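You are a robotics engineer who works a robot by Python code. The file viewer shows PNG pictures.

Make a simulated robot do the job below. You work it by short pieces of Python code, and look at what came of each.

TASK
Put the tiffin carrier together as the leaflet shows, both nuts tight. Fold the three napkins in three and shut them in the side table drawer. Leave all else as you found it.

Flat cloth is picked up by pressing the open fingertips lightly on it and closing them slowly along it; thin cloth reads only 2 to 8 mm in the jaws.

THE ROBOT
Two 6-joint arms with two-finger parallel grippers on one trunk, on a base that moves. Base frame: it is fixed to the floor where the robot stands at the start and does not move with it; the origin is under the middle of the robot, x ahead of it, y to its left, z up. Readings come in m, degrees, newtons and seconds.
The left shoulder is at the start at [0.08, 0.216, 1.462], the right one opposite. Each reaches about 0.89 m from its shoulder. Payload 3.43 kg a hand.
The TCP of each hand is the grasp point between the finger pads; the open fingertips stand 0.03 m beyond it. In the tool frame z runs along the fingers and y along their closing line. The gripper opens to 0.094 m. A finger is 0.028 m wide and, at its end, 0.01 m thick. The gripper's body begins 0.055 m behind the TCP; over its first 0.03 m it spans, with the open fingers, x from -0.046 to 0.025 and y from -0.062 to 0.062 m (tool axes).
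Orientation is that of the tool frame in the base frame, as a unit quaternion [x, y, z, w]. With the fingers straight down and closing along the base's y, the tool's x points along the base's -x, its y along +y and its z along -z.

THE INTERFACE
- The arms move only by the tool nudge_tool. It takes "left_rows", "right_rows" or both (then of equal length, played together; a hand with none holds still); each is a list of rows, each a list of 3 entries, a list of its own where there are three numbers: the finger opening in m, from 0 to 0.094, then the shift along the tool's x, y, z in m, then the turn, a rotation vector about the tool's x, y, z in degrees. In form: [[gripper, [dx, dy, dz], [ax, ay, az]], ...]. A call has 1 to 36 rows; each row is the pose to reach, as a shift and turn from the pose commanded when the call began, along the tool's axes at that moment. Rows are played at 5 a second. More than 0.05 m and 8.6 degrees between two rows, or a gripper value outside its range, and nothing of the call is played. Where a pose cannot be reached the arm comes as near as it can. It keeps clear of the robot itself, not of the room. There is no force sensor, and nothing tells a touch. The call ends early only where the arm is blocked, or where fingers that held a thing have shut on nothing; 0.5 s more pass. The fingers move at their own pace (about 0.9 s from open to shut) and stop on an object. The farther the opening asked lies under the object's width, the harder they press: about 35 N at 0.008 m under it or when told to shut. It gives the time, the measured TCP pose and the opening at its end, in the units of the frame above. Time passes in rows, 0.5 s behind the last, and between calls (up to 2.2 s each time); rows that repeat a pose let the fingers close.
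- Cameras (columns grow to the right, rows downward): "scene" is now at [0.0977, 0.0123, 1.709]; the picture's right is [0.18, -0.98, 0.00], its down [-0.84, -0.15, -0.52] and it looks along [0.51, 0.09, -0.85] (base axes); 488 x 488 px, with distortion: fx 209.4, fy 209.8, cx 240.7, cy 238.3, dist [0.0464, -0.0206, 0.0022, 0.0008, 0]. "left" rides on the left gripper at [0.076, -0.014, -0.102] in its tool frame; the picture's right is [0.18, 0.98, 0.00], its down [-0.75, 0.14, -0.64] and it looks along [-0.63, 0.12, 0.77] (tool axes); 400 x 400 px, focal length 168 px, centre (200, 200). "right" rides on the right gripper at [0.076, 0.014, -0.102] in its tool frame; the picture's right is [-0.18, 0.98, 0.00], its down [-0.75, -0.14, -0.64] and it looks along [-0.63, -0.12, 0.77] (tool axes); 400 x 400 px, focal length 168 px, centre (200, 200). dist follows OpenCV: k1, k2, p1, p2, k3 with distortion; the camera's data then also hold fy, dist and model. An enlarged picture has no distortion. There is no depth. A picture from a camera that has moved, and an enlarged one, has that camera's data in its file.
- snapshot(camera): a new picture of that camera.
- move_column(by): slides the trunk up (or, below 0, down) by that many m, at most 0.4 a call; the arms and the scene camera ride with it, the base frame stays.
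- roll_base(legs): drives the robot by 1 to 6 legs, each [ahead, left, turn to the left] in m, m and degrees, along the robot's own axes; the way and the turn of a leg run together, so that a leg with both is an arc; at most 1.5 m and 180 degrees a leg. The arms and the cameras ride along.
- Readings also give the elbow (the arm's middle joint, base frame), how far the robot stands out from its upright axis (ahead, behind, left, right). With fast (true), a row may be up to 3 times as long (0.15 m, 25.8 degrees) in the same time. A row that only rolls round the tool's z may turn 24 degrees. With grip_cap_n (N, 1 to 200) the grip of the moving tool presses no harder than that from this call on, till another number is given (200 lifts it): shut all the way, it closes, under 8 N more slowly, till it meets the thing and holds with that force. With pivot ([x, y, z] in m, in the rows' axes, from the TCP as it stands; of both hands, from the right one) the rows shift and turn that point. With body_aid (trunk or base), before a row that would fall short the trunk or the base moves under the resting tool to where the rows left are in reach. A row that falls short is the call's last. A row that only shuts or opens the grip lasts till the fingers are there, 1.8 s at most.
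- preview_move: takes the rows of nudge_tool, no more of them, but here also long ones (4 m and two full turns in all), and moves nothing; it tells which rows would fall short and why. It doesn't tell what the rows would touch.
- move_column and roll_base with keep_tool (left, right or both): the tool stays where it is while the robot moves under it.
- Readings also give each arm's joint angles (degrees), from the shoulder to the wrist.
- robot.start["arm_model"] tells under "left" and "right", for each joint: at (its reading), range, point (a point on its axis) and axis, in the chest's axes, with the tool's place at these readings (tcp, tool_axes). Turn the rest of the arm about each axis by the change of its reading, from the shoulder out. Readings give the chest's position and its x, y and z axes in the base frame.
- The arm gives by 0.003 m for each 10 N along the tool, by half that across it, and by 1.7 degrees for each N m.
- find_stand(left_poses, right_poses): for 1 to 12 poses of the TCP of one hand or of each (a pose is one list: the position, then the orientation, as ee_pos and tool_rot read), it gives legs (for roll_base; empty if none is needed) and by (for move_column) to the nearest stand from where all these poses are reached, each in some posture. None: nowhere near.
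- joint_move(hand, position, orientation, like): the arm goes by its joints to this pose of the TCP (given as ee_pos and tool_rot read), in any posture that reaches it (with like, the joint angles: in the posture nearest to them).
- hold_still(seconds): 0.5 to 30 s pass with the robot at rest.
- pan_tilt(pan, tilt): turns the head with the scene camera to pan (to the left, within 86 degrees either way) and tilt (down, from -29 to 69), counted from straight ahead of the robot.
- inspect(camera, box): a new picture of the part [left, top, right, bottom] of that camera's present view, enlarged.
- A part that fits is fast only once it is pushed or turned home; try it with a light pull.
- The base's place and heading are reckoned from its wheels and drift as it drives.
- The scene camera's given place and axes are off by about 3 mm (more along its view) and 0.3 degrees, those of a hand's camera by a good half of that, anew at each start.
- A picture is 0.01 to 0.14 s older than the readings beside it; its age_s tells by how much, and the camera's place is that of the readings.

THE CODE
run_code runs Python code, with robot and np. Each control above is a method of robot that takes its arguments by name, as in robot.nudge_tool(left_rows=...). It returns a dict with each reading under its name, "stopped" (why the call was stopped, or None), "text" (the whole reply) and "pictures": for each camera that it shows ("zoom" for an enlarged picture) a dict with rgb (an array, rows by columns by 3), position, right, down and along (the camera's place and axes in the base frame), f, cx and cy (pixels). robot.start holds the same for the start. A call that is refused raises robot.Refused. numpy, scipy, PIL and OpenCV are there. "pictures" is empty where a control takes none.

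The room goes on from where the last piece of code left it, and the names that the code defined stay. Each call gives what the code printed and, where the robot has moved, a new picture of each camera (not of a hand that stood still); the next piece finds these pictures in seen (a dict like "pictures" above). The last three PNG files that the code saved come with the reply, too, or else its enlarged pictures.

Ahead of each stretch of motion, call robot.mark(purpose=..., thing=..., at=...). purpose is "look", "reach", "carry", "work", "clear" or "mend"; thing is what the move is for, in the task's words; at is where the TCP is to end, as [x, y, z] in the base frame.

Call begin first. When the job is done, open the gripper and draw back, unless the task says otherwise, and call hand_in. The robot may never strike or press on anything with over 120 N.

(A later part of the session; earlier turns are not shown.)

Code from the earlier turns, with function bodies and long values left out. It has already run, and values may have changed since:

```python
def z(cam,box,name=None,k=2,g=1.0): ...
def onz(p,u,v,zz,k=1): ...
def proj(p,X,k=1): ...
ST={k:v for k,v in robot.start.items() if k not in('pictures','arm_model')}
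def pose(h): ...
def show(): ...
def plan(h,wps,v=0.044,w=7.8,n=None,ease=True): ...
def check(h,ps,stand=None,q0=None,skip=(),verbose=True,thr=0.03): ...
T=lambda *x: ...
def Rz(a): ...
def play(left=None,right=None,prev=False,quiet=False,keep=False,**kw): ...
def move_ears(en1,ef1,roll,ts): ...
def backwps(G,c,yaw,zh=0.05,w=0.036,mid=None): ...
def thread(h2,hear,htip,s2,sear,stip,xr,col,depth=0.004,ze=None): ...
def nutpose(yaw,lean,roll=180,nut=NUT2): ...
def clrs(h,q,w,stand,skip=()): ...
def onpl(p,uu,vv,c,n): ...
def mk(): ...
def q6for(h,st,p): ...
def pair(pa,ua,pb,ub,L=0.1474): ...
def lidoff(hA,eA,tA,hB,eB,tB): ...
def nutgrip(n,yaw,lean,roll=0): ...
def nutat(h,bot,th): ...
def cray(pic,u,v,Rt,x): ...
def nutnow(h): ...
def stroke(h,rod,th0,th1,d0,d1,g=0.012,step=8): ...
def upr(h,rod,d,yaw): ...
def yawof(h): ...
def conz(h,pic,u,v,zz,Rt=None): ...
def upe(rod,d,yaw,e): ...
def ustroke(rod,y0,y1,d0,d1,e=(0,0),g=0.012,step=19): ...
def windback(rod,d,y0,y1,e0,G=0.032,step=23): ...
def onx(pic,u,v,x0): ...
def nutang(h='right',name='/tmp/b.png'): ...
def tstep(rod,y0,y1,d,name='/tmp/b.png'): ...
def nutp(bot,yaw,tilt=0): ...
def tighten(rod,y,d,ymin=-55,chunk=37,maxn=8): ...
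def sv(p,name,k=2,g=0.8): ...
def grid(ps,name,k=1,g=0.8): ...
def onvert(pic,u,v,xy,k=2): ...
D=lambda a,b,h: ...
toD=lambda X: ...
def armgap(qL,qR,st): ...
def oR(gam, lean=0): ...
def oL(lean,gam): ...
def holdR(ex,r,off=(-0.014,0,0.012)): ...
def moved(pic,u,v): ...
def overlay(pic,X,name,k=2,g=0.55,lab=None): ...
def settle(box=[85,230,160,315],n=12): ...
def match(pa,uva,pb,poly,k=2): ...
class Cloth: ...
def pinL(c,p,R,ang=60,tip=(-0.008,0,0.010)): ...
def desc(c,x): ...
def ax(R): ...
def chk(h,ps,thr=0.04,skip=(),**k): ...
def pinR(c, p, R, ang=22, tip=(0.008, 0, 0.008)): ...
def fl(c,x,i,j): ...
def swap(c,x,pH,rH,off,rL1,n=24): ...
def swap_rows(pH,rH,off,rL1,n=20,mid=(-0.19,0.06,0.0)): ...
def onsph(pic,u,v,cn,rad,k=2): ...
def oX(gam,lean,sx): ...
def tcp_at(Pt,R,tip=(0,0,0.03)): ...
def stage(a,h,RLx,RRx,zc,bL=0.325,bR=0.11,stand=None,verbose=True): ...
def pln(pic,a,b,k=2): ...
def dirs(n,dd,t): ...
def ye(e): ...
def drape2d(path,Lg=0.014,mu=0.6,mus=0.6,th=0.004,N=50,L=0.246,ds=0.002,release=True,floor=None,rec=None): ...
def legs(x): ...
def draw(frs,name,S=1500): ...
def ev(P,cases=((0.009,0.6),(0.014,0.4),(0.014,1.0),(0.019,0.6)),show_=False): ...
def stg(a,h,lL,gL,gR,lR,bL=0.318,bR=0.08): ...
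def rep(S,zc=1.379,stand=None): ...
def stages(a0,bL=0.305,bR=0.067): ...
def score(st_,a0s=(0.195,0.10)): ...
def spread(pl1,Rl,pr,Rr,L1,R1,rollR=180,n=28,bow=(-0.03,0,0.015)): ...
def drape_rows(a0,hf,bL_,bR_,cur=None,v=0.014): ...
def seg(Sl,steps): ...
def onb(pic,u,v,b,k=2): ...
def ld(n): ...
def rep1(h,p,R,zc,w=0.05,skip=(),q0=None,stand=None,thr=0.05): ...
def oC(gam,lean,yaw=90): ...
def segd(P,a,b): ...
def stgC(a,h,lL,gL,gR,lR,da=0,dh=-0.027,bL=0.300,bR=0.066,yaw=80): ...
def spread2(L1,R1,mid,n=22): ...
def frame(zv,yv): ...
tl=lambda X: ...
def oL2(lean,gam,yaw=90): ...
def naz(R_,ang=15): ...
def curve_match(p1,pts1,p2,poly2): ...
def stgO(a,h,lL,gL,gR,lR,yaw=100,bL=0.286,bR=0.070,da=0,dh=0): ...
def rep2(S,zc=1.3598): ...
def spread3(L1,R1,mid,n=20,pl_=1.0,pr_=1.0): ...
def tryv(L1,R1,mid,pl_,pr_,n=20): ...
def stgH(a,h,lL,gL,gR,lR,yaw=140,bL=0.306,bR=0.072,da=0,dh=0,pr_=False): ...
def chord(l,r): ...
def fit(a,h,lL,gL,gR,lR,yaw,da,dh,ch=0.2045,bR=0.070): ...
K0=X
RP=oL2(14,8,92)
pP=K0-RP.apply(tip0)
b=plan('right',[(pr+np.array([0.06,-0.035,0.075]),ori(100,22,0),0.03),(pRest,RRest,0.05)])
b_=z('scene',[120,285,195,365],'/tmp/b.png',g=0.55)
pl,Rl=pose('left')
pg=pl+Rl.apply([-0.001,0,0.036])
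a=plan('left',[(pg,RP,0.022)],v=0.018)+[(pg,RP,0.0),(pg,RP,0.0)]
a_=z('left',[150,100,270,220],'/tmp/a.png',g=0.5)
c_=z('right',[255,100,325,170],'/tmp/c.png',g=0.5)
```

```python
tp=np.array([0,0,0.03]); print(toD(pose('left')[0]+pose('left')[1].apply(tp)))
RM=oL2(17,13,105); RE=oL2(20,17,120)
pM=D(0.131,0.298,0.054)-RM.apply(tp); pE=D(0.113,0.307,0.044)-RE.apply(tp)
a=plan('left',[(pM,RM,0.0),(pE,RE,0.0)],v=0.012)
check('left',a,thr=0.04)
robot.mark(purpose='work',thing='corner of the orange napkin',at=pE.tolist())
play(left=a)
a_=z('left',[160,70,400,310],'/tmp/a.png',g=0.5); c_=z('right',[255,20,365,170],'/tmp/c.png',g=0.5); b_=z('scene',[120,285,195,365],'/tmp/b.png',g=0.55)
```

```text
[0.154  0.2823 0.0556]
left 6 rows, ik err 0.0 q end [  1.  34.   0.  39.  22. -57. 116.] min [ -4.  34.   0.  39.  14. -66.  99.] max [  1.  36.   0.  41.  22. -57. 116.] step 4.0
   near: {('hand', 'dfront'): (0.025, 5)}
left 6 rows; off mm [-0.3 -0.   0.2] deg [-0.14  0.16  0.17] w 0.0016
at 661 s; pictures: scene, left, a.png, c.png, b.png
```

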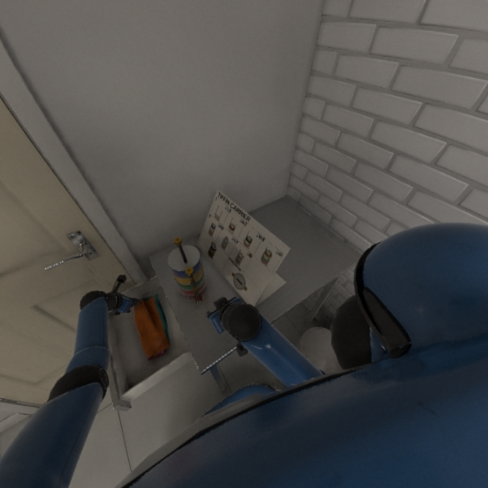

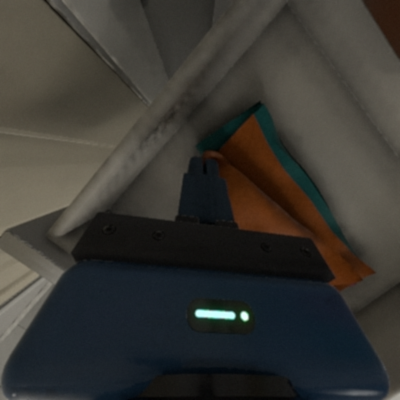

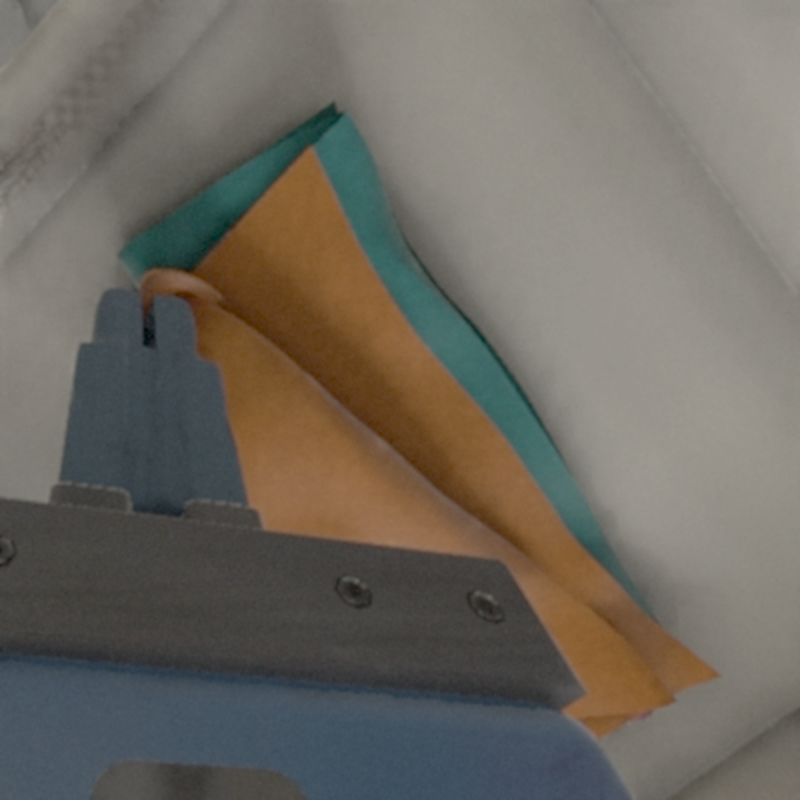

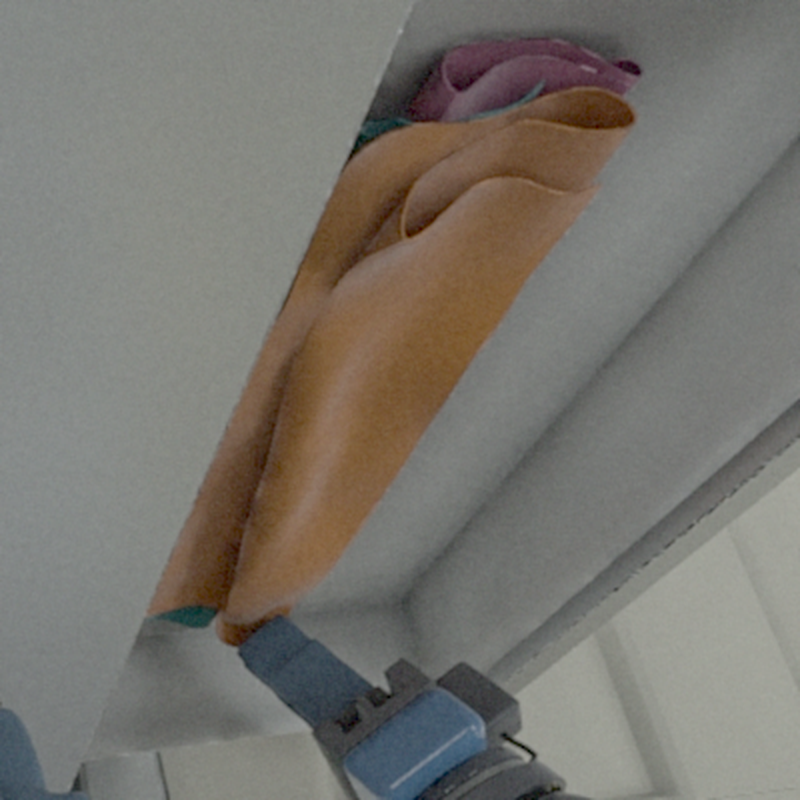

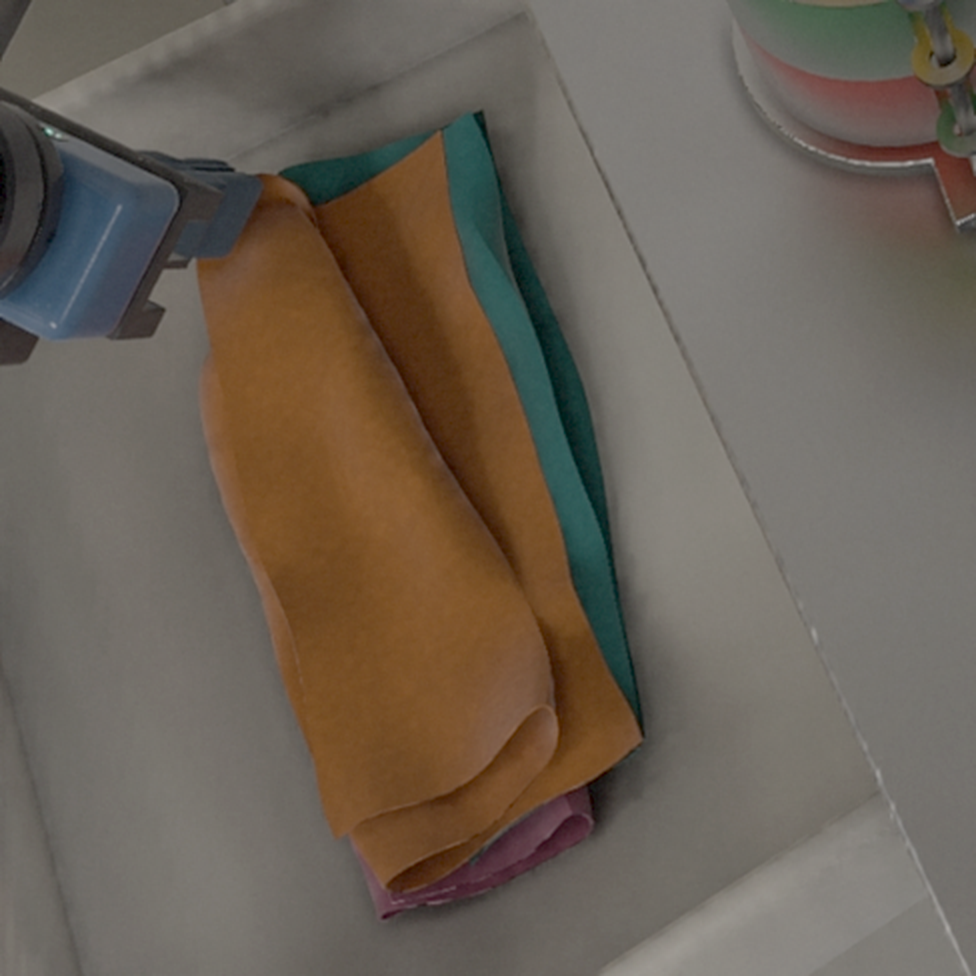

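```python
a_=z('left',[180,115,260,195],'/tmp/a.png',g=0.45); c_=z('right',[262,110,312,160],'/tmp/c.png',g=0.45); b_=z('scene',[128,292,163,327],'/tmp/b.png',g=0.5)
```

```text
at 661 s; pictures: a.png, c.png, b.png
```

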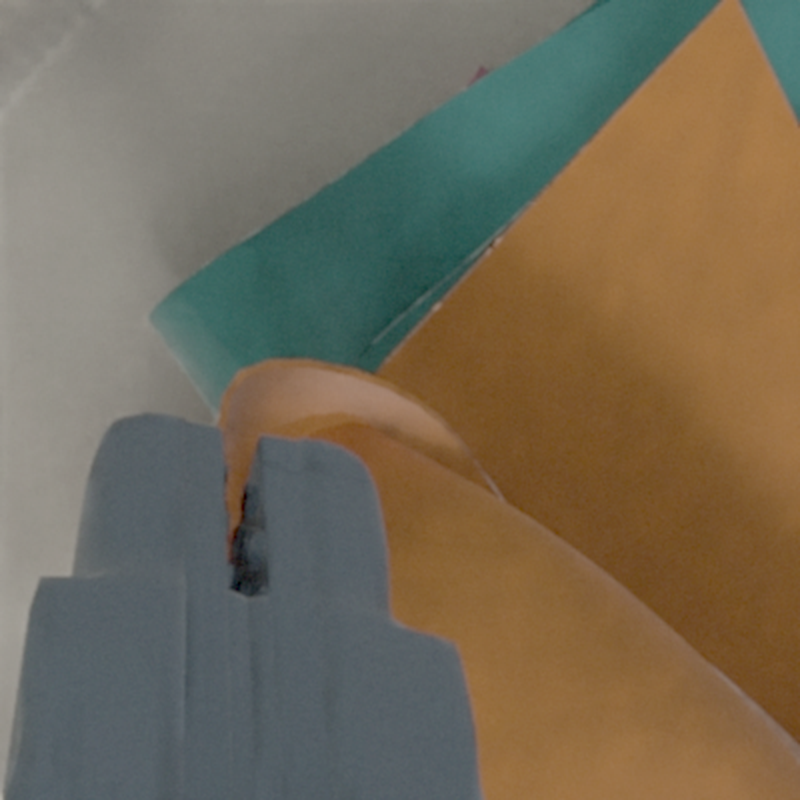

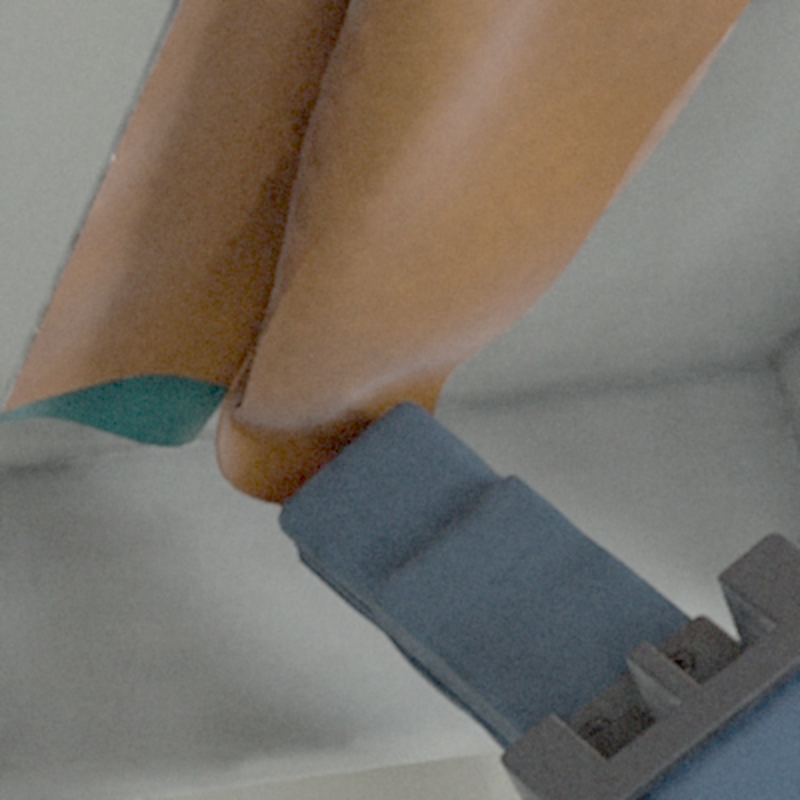

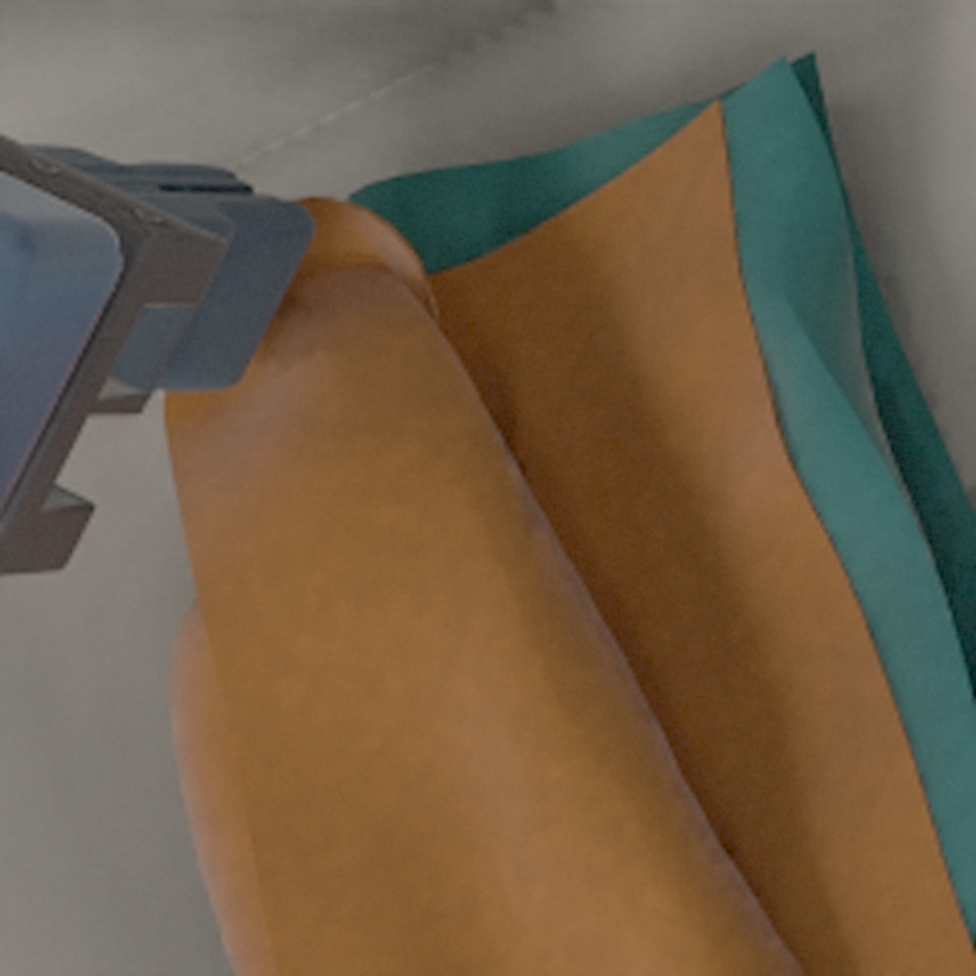

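```python
def hp(a_,b_,h_,l,g,y): R_=oL2(l,g,y); return (D(a_,b_,h_)-R_.apply(tp),R_,0.0)
H1=hp(0.128,0.300,0.072,8,12,130); H2=hp(0.160,0.296,0.092,-8,8,140)
a=plan('left',[H1,H2],v=0.016)
check('left',a,thr=0.06)
for x in [hp(0.160,0.296,0.092,-8,8,150),hp(0.160,0.296,0.092,-12,5,135),hp(0.14,0.3,0.085,5,8,140),hp(0.115,0.305,0.06,20,12,135)]: print(rep1('left',x[0],x[1],1.3598,w=0.0))
```

```text
left 7 rows, ik err 0.0 q end [-14.  44.   0.  34. -10. -73. 160.] min [-14.  34.   0.  34. -10. -73. 121.] max [ -0.  44.   0.  46.  18. -60. 160.] step 8.0
   near: {('hand', 'table'): (0.049, 6), ('hand', 'dfront'): (0.034, 0), ('hand', 'dfar'): (0.043, 0)}
(array([-14.,  45.,   0.,  33., -11., -72., 170.]), 0.0, {})
(array([-15.,  55.,   0.,  12., -14., -66., 159.]), 0.003, {})
(array([ -7.,  40.,   0.,  40.,   4., -72., 150.]), 0.0, {})
(array([  1.,  38.,   0.,  37.,  22., -63., 131.]), 0.0, {'hand-dfront': 0.033})
at 661 s; pictures: none, as the robot has not moved
```

```python
robot.mark(purpose='mend',thing='corner of the orange napkin',at=H2[0].tolist())
play(left=a)
a_=z('left',[140,60,340,260],'/tmp/a.png',g=0.5); c_=z('right',[245,20,365,180],'/tmp/c.png',g=0.5); b_=z('scene',[120,285,195,365],'/tmp/b.png',g=0.55)
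```

```text
left 7 rows; off mm [ 1.  -0.4  0.5] deg [ 0.4   0.11 -0.  ] w 0.0016
at 663 s; pictures: scene, left, a.png, c.png, b.png
```

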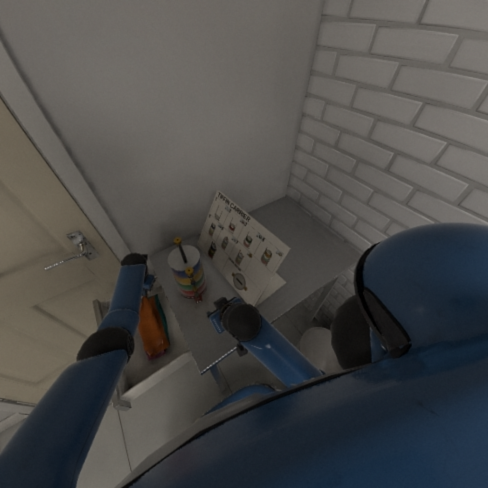

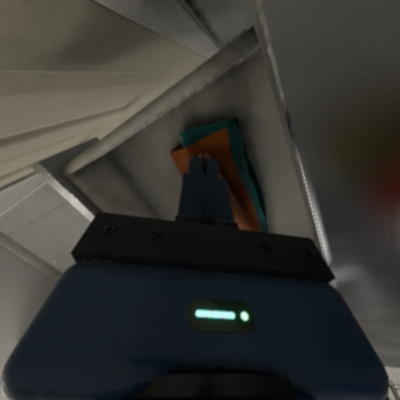

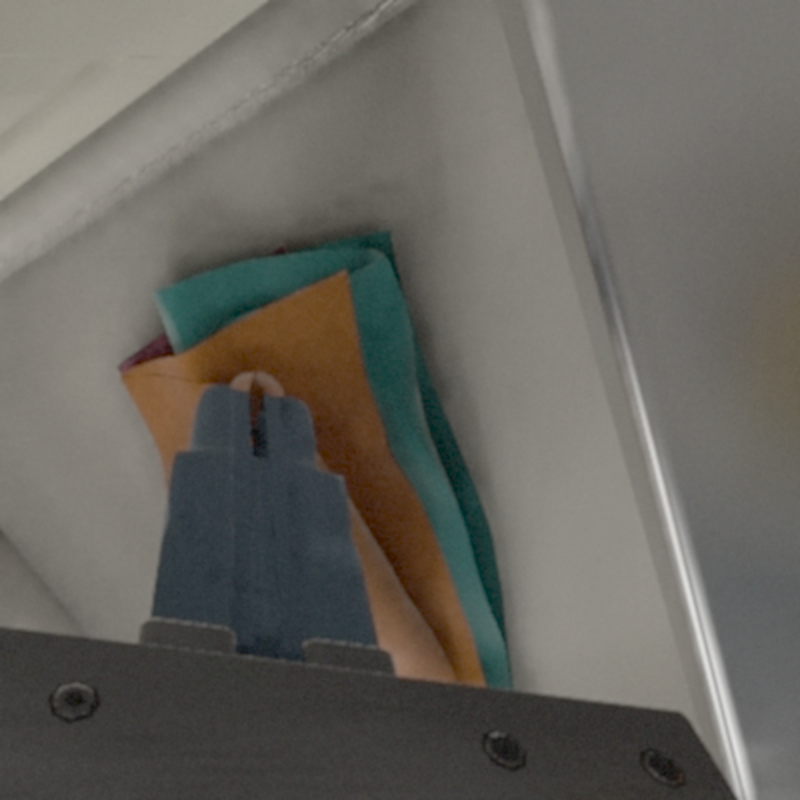

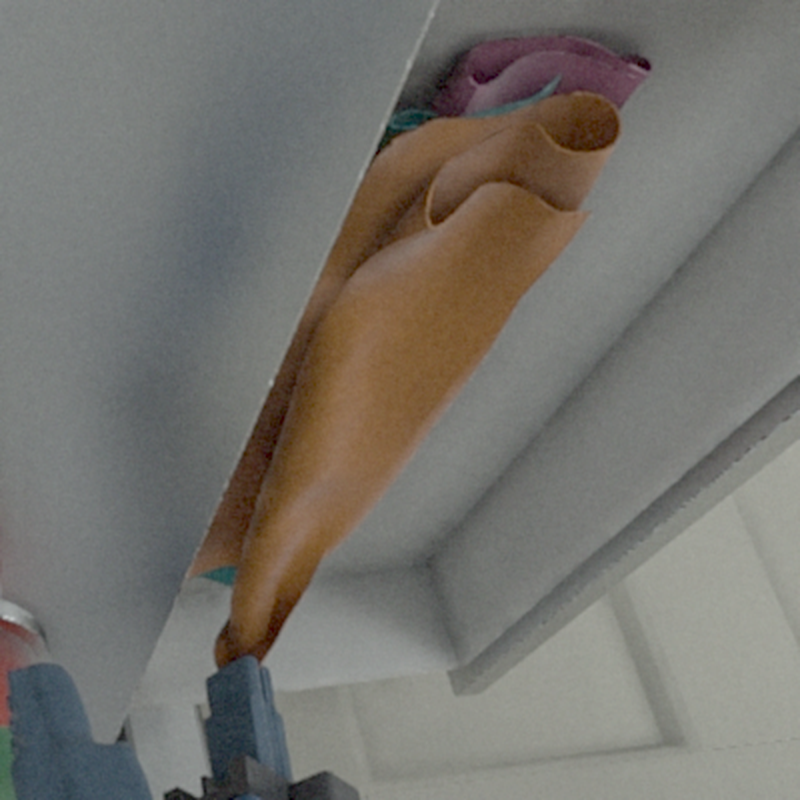

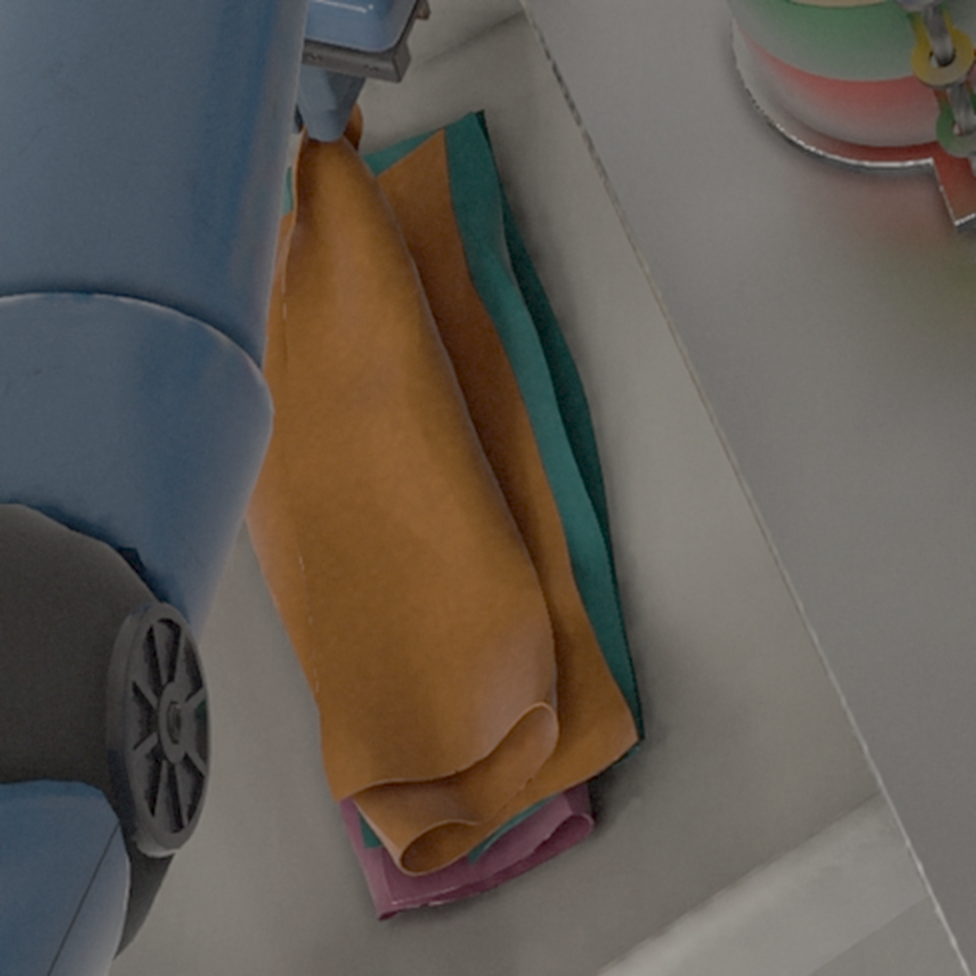

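```python
import inspect as _i
a1=z('scene',[120,285,195,365],'a1.png')
a2=z('right',[245,20,365,180],'a2.png')
a3=z('left',[100,100,330,330],'a3.png')
print(ST.keys() if hasattr(ST,'keys') else ST)
```

```text
dict_keys(['stopped', 'text', 't', 'left_ee_pos', 'left_tool_rot', 'left_gripper_width', 'left_joint angles', 'left_elbow', 'right_ee_pos', 'right_tool_rot', 'right_gripper_width', 'right_joint angles', 'right_elbow', 'trunk travel left (down, up)', 'robot x, y, heading', 'stands out', 'chest position', 'chest axes', 'head pan, tilt', 'right hand out of reach, approached as far as the arm can', "right joints allow a turn about the tool's z of", 'stopped in leg 1', 'cut short', "left joints allow a turn about the tool's z of", 'taken'])
at 663 s; pictures: a1.png, a2.png, a3.png
```

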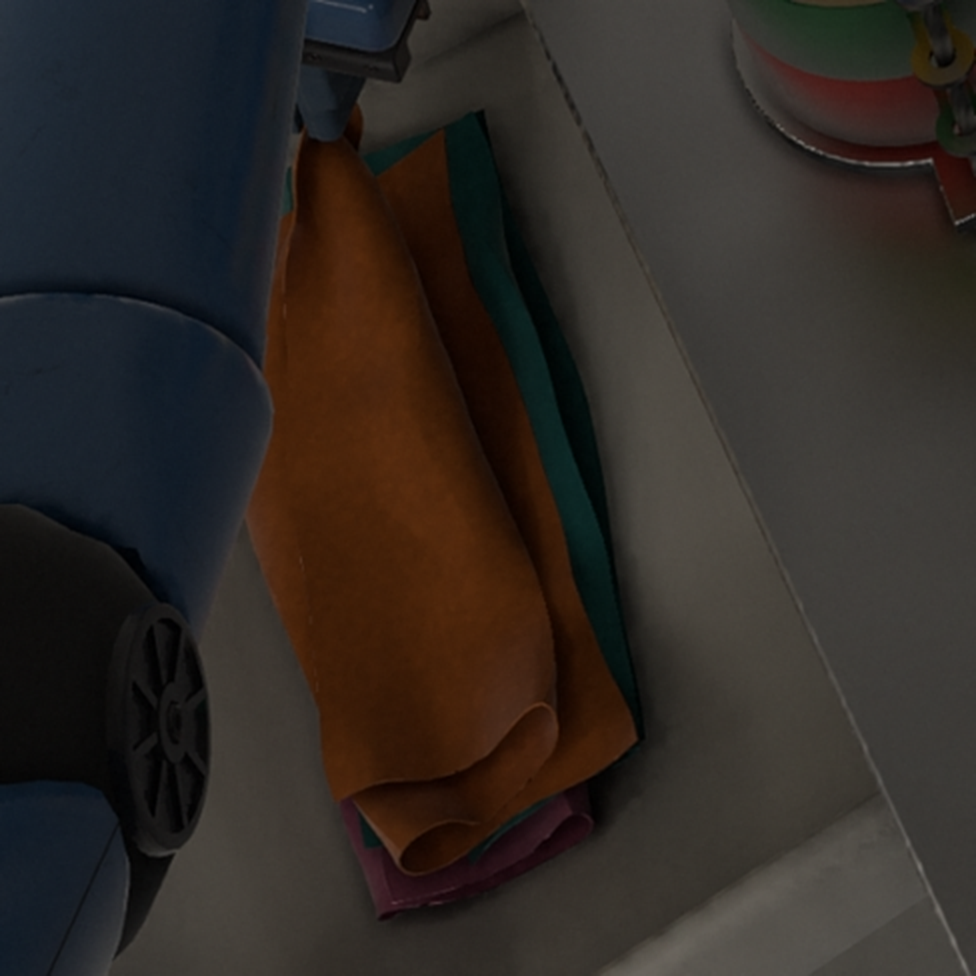

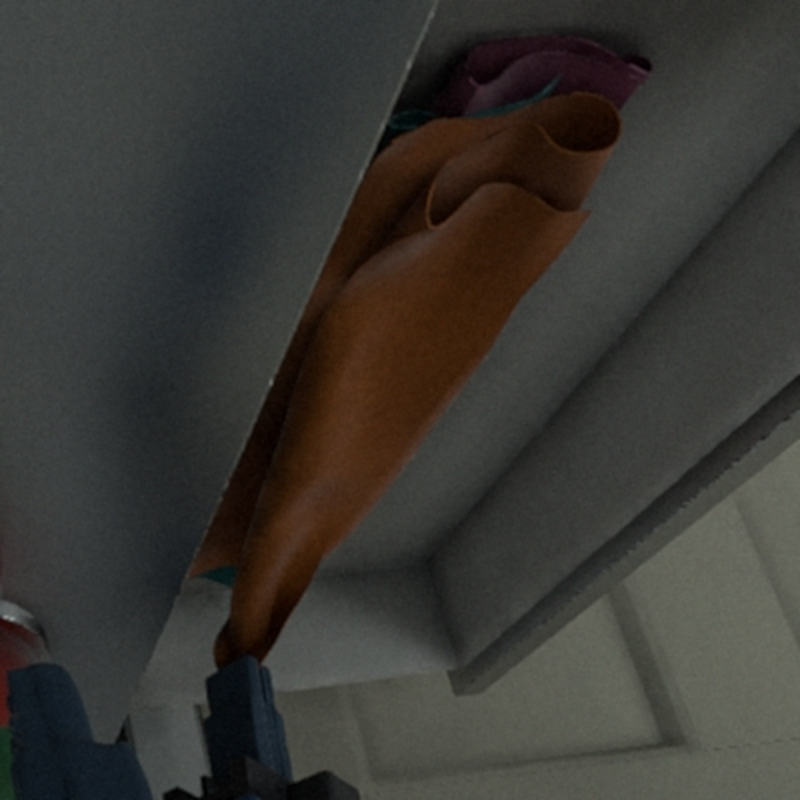

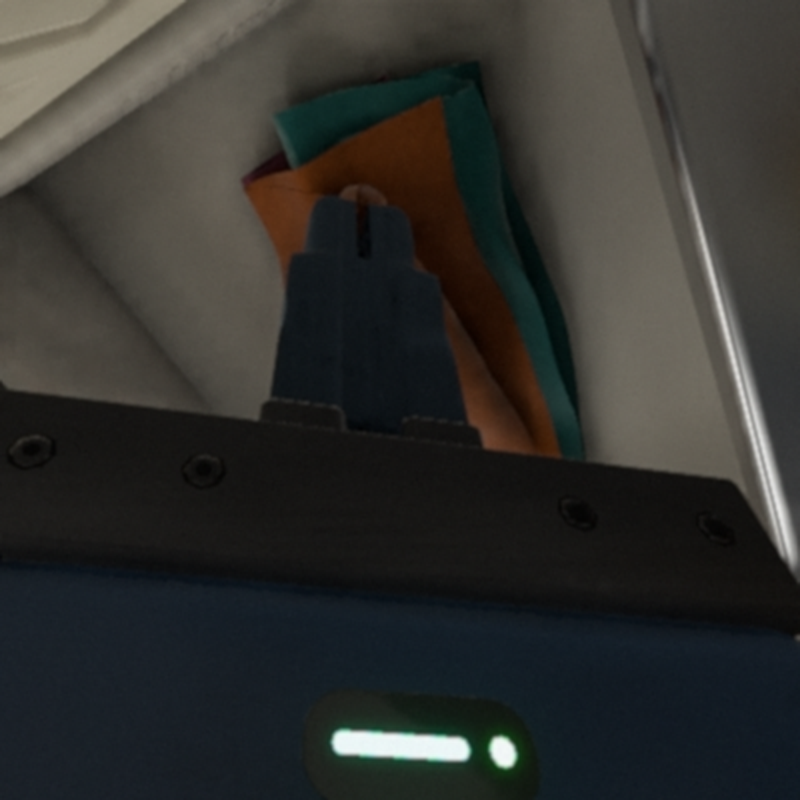

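```python
a1=z('scene',[132,285,168,321],'a1.png',g=0.7)
a2=z('right',[245,115,310,180],'a2.png',g=0.7)
a3=z('left',[150,100,260,210],'a3.png',g=0.7)
show()
print(toD(pose('left')[0]+pose('left')[1].apply(tp)))
print(a1['rgb'].shape,a2['rgb'].shape,a3['rgb'].shape)
for p in (a1,a2,a3): print(toD(np.array(p['position'])))
```

```text
left [0.4694 0.2088 0.8219] z [-0.154  0.13  -0.979] y [ 0.812 -0.548 -0.201] w 0.0016 q [-14.5, 43.3, 0.0, 35.4, -10.7, -73.3, 160.1] elb [0.44, -0.116, 1.122]
right [ 0.6999 -0.086   0.9798] z [-0.103  0.569 -0.816] y [-0.985 -0.175  0.002] w 0.0488 q [-27.4, -22.0, 0.0, 144.1, -11.4, -88.5, 17.0] elb [0.866, -0.452, 1.01]
base [0.6034, -0.4555, 92.9] chest [0.6036, -0.4548, 1.3598] out [0.75, 0.36, 0.37, 0.34] t 663.3
[0.1609 0.2957 0.0925]
(488, 488, 3) (400, 400, 3) (400, 400, 3)
[ 0.2702 -0.2874  0.9206]
[ 0.3564 -0.1485  0.3185]
[0.2178 0.3433 0.2263]
at 663 s; pictures: a1.png, a2.png, a3.png
```

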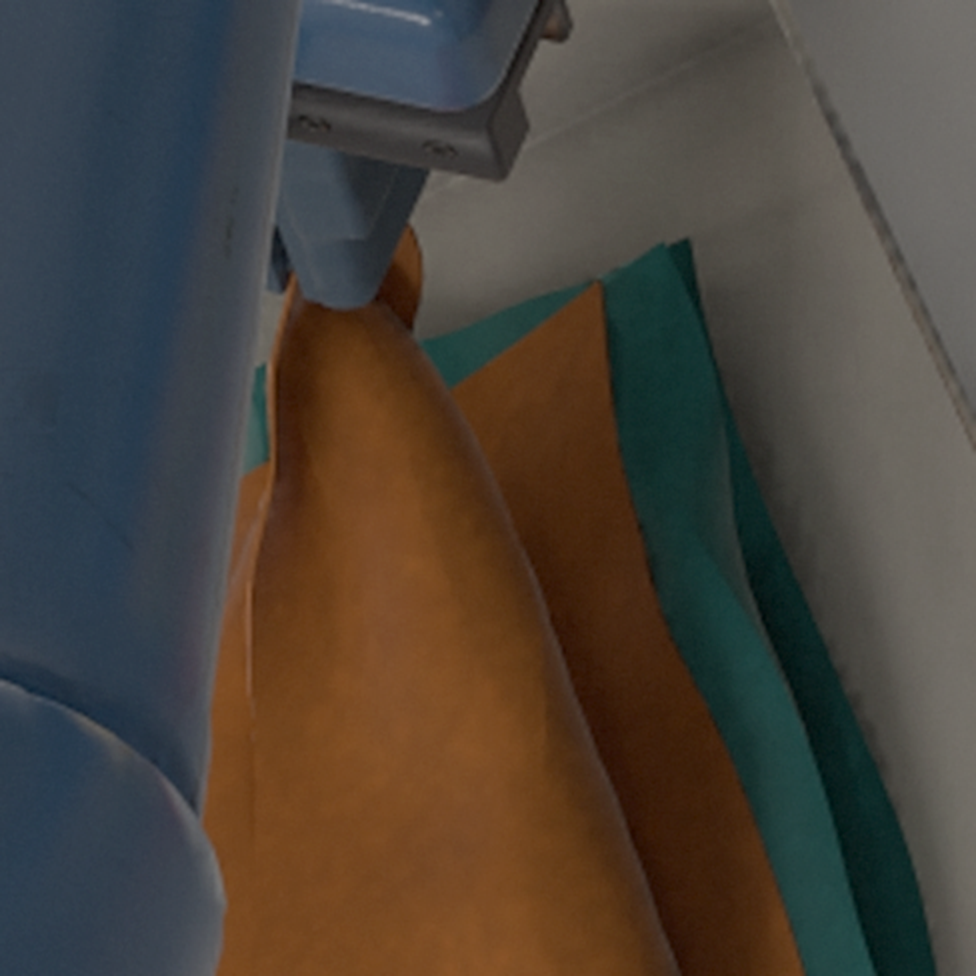

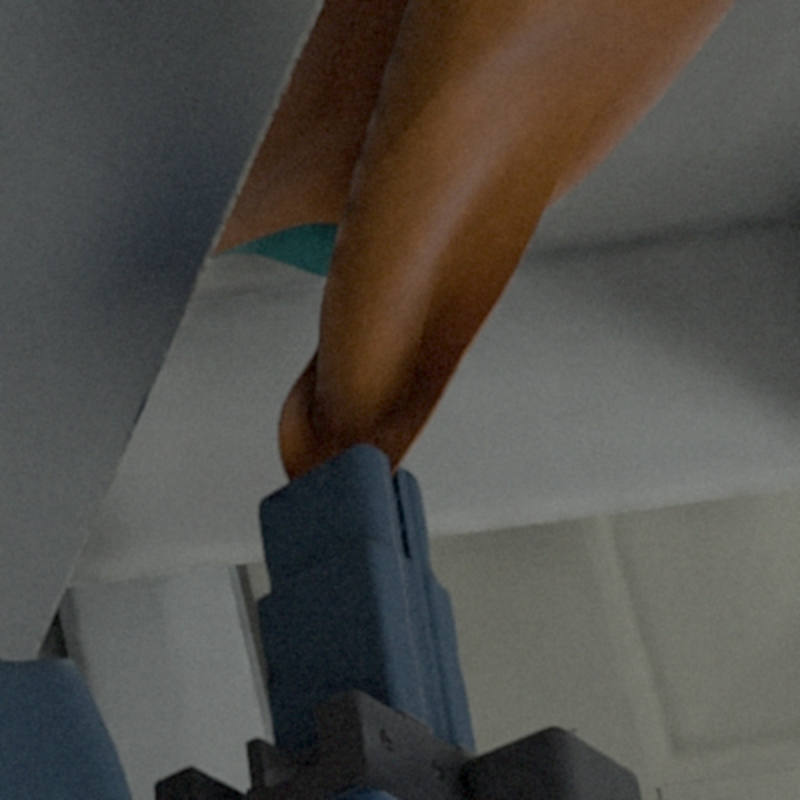

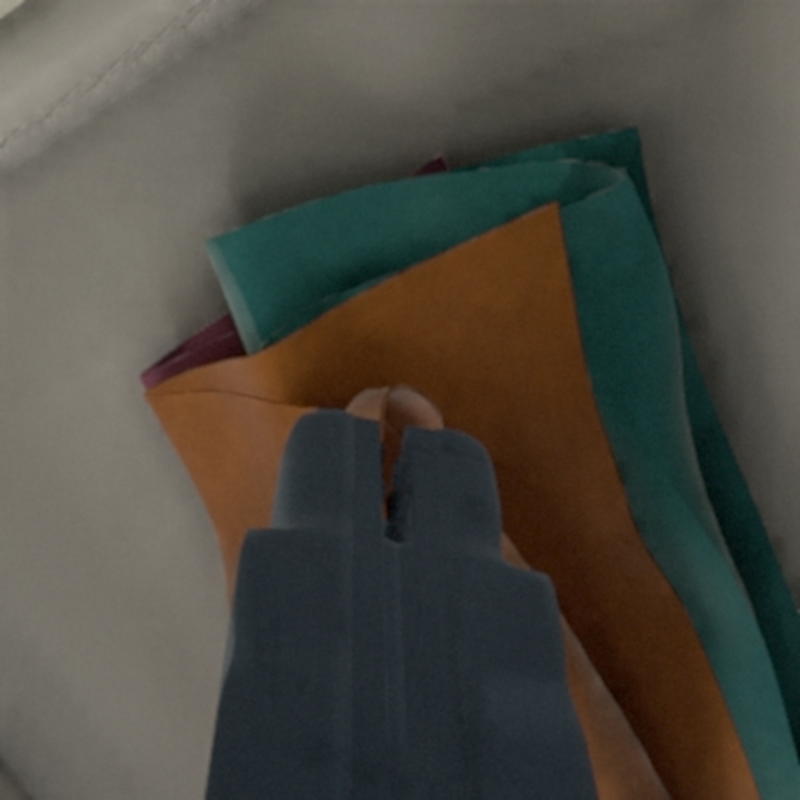

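```python
X=T((a1,420,262),(a2,282,430),(a3,400,388)); print('hook',X, toD(X[0] if isinstance(X,tuple) else X))
X=T((a1,600,282),(a3,557,203)); print('K1',toD(X[0] if isinstance(X,tuple) else X))
for h_ in (0.01,0.02,0.03):
    print(h_,'fold1',toD(onz(a3,146,392,0.70+h_,2)),'bump',toD(onz(a3,255,352,0.70+h_,2)),'K1',toD(onz(a3,557,203,0.70+h_,2)))
```

```text
hook (array([0.4721, 0.2204, 0.7706]), [0.0030688557987410157, 0.0019107302756746567, 0.0034295227631366857]) [0.169  0.3025 0.0706]
K1 [0.1888 0.3076 0.0298]
0.01 fold1 [0.0999 0.3083 0.01  ] bump [0.1238 0.3055 0.01  ] K1 [0.1842 0.3041 0.01  ]
0.02 fold1 [0.1053 0.31   0.02  ] bump [0.1282 0.3072 0.02  ] K1 [0.1857 0.3059 0.02  ]
0.03 fold1 [0.1108 0.3116 0.03  ] bump [0.1325 0.309  0.03  ] K1 [0.1873 0.3077 0.03  ]
at 663 s; pictures: none, as the robot has not moved
```

```python
for zc in (1.3598,1.30,1.26):
  for (l,g,y) in ((35,12,100),(45,10,100),(45,0,105),(35,0,120),(30,-10,130),(25,-20,135),(20,15,125)):
    w_=hp(0.115,0.30,0.045,l,g,y)
    print(zc,l,g,y,end=' '); 
    try: print(rep1('left',w_[0],w_[1],zc))
    except Exception as e: print('err',e)
```

```text
1.3598 35 12 100 (array([  7.,  46.,   0.,  12.,  44., -54.,  76.]), 0.005, {'hand-dfront': 0.018, 'hand-dfar': 0.031})
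1.3598 45 10 100 (array([  9.,  45.,   0.,  12.,  53., -58.,  70.]), 0.023, {'hand-dfront': 0.013, 'hand-dfar': 0.04})
1.3598 45 0 105 (array([  9.,  46.,   0.,  12.,  47., -64.,  79.]), 0.045, {'hand-dfront': 0.014})
1.3598 35 0 120 (array([  6.,  48.,   0.,  12.,  38., -62., 100.]), 0.033, {'hand-dfront': 0.014})
1.3598 30 -10 130 (array([  4.,  50.,   0.,  12.,  30., -66., 116.]), 0.053, {'hand-dfront': 0.025})
1.3598 25 -20 135 (array([  2.,  51.,   0.,  12.,  23., -71., 125.]), 0.075, {'hand-dfront': 0.039})
1.3598 20 15 125 (array([  1.,  35.,   0.,  39.,  22., -59., 121.]), 0.0, {'hand-dfront': 0.026, 'hand-dfar': 0.029})
1.3 35 12 100 (array([  7.,  35.,   0.,  46.,  37., -72.,  91.]), 0.0, {'hand-dfront': 0.018, 'hand-dfar': 0.028})
1.3 45 10 100 (array([ 10.,  42.,   0.,  27.,  49., -70.,  80.]), 0.0, {'hand-dfront': -0.0, 'hand-dfar': 0.028})
1.3 45 0 105 (array([  9.,  51.,   0.,  12.,  46., -72.,  82.]), 0.019, {'hand-dfront': 0.006, 'hand-dfar': 0.037})
1.3 35 0 120 (array([  7.,  53.,   0.,  12.,  37., -70., 103.]), 0.008, {'hand-dfront': 0.013, 'hand-dfar': 0.031})
1.3 30 -10 130 (array([  5.,  54.,   0.,  12.,  29., -75., 118.]), 0.029, {'hand-dfront': 0.016})
1.3 25 -20 135 (array([  3.,  56.,   0.,  12.,  23., -79., 127.]), 0.053, {'hand-dfront': 0.027, 'fore-lever': 0.031})
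1.3 20 15 125 (array([  1.,  30.,   0.,  58.,  20., -72., 127.]), 0.0, {'hand-dfront': 0.026, 'hand-dfar': 0.029})
1.26 35 12 100 (array([  7.,  33.,   0.,  57.,  36., -79.,  97.]), 0.0, {'hand-dfront': 0.018, 'hand-dfar': 0.028})
1.26 45 10 100 (array([ 10.,  36.,   0.,  45.,  46., -79.,  89.]), 0.0, {'hand-dfront': -0.0, 'hand-dfar': 0.028})
1.26 45 0 105 (array([ 10.,  54.,   0.,  12.,  46., -77.,  84.]), 0.004, {'hand-dfront': -0.004, 'hand-dfar': 0.029})
1.26 35 0 120 (array([  7.,  47.,   0.,  32.,  35., -82., 111.]), 0.0, {'hand-dfront': 0.01, 'hand-dfar': 0.027})
1.26 30 -10 130 (array([  5.,  57.,   0.,  12.,  29., -80., 119.]), 0.016, {'hand-dfront': 0.016, 'hand-dfar': 0.033, 'fore-lever': 0.036})
1.26 25 -20 135 (array([  3.,  59.,   0.,  12.,  23., -84., 128.]), 0.041, {'hand-dfront': 0.023, 'fore-lever': 0.022})
1.26 20 15 125 (array([  1.,  30.,   0.,  66.,  19., -80., 129.]), 0.0, {'hand-dfront': 0.026, 'hand-dfar': 0.029})
at 663 s; pictures: none, as the robot has not moved
```

```python
w1=hp(0.156,0.289,0.092,12,12,122); w2=hp(0.142,0.288,0.078,32,15,106)
ps=plan('left',[w1,w2],v=0.012,w=6)
check('left',ps)
robot.mark(purpose='work',thing='orange napkin',at=list(w2[0]))
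r=play(left=ps)
a1=z('scene',[120,285,195,365],'a1.png',g=0.7)
a2=z('right',[245,20,365,180],'a2.png',g=0.7)
a3=z('left',[100,100,330,330],'a3.png',g=0.7)
```

```text
left 10 rows, ik err 0.0 q end [  3.  30.   0.  50.  34. -66. 101.] min [-14.  29.   0.  39.  -8. -74. 101.] max [  3.  41.   0.  56.  34. -66. 156.] step 8.0
   near: {}
left 10 rows; off mm [-0.7  0.1 -0.6] deg [-0.16  0.05  0.03] w 0.0016
at 666 s; pictures: scene, left, a1.png, a2.png, a3.png
```

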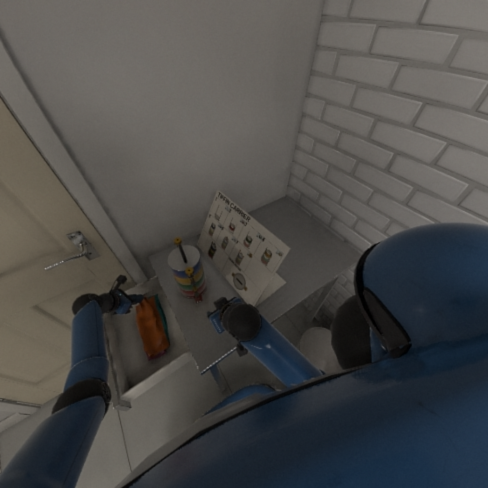

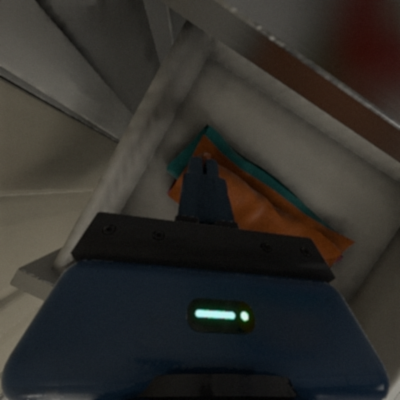

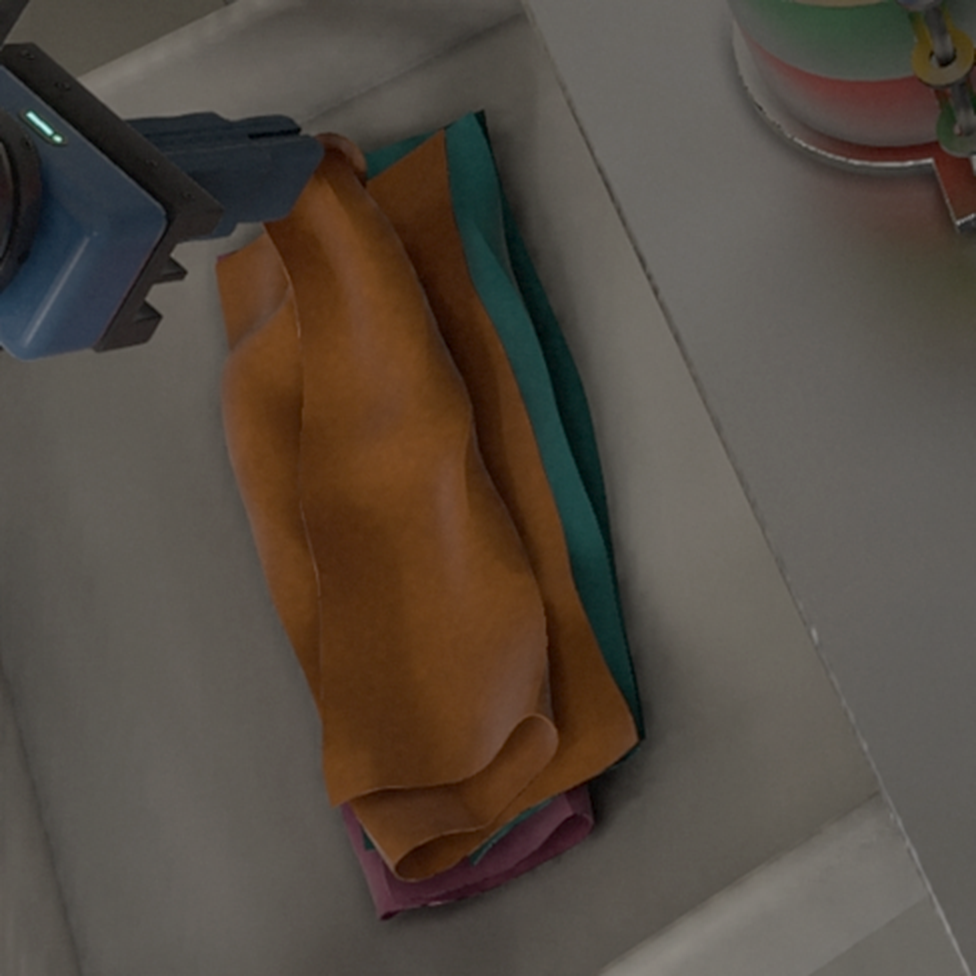

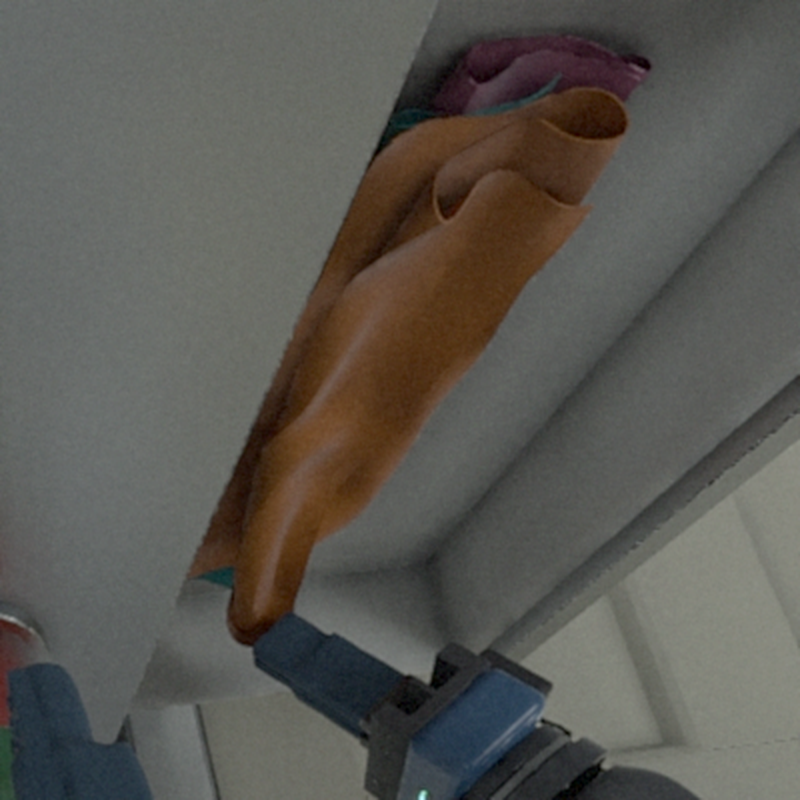

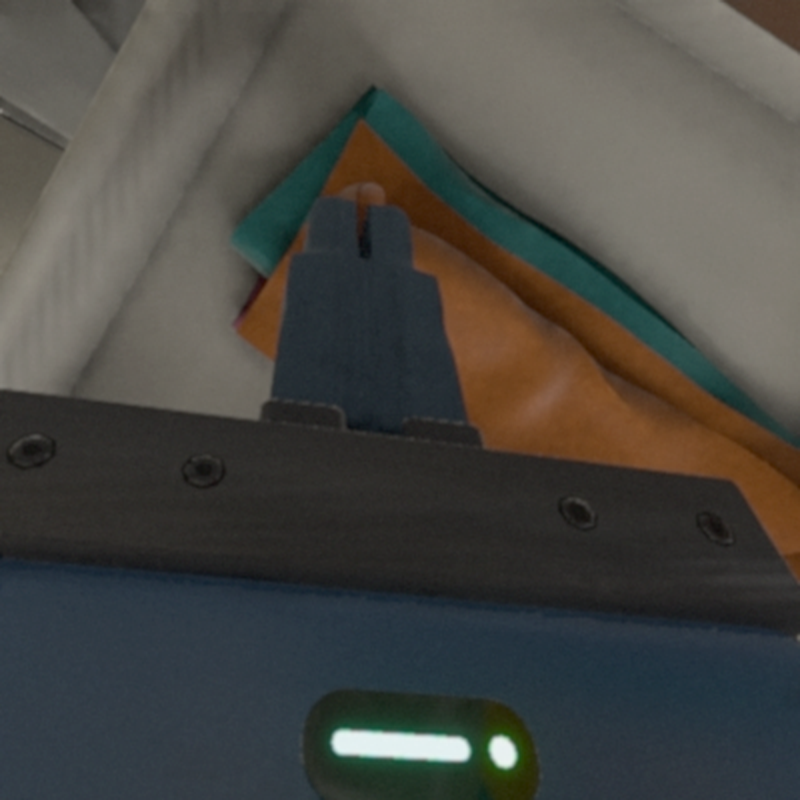

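```python
a1=z('scene',[130,288,166,324],'a1.png',g=0.6)
a2=z('right',[255,110,315,170],'a2.png',g=0.6)
a3=z('left',[155,115,255,215],'a3.png',g=0.6)
```

```text
at 666 s; pictures: a1.png, a2.png, a3.png
```

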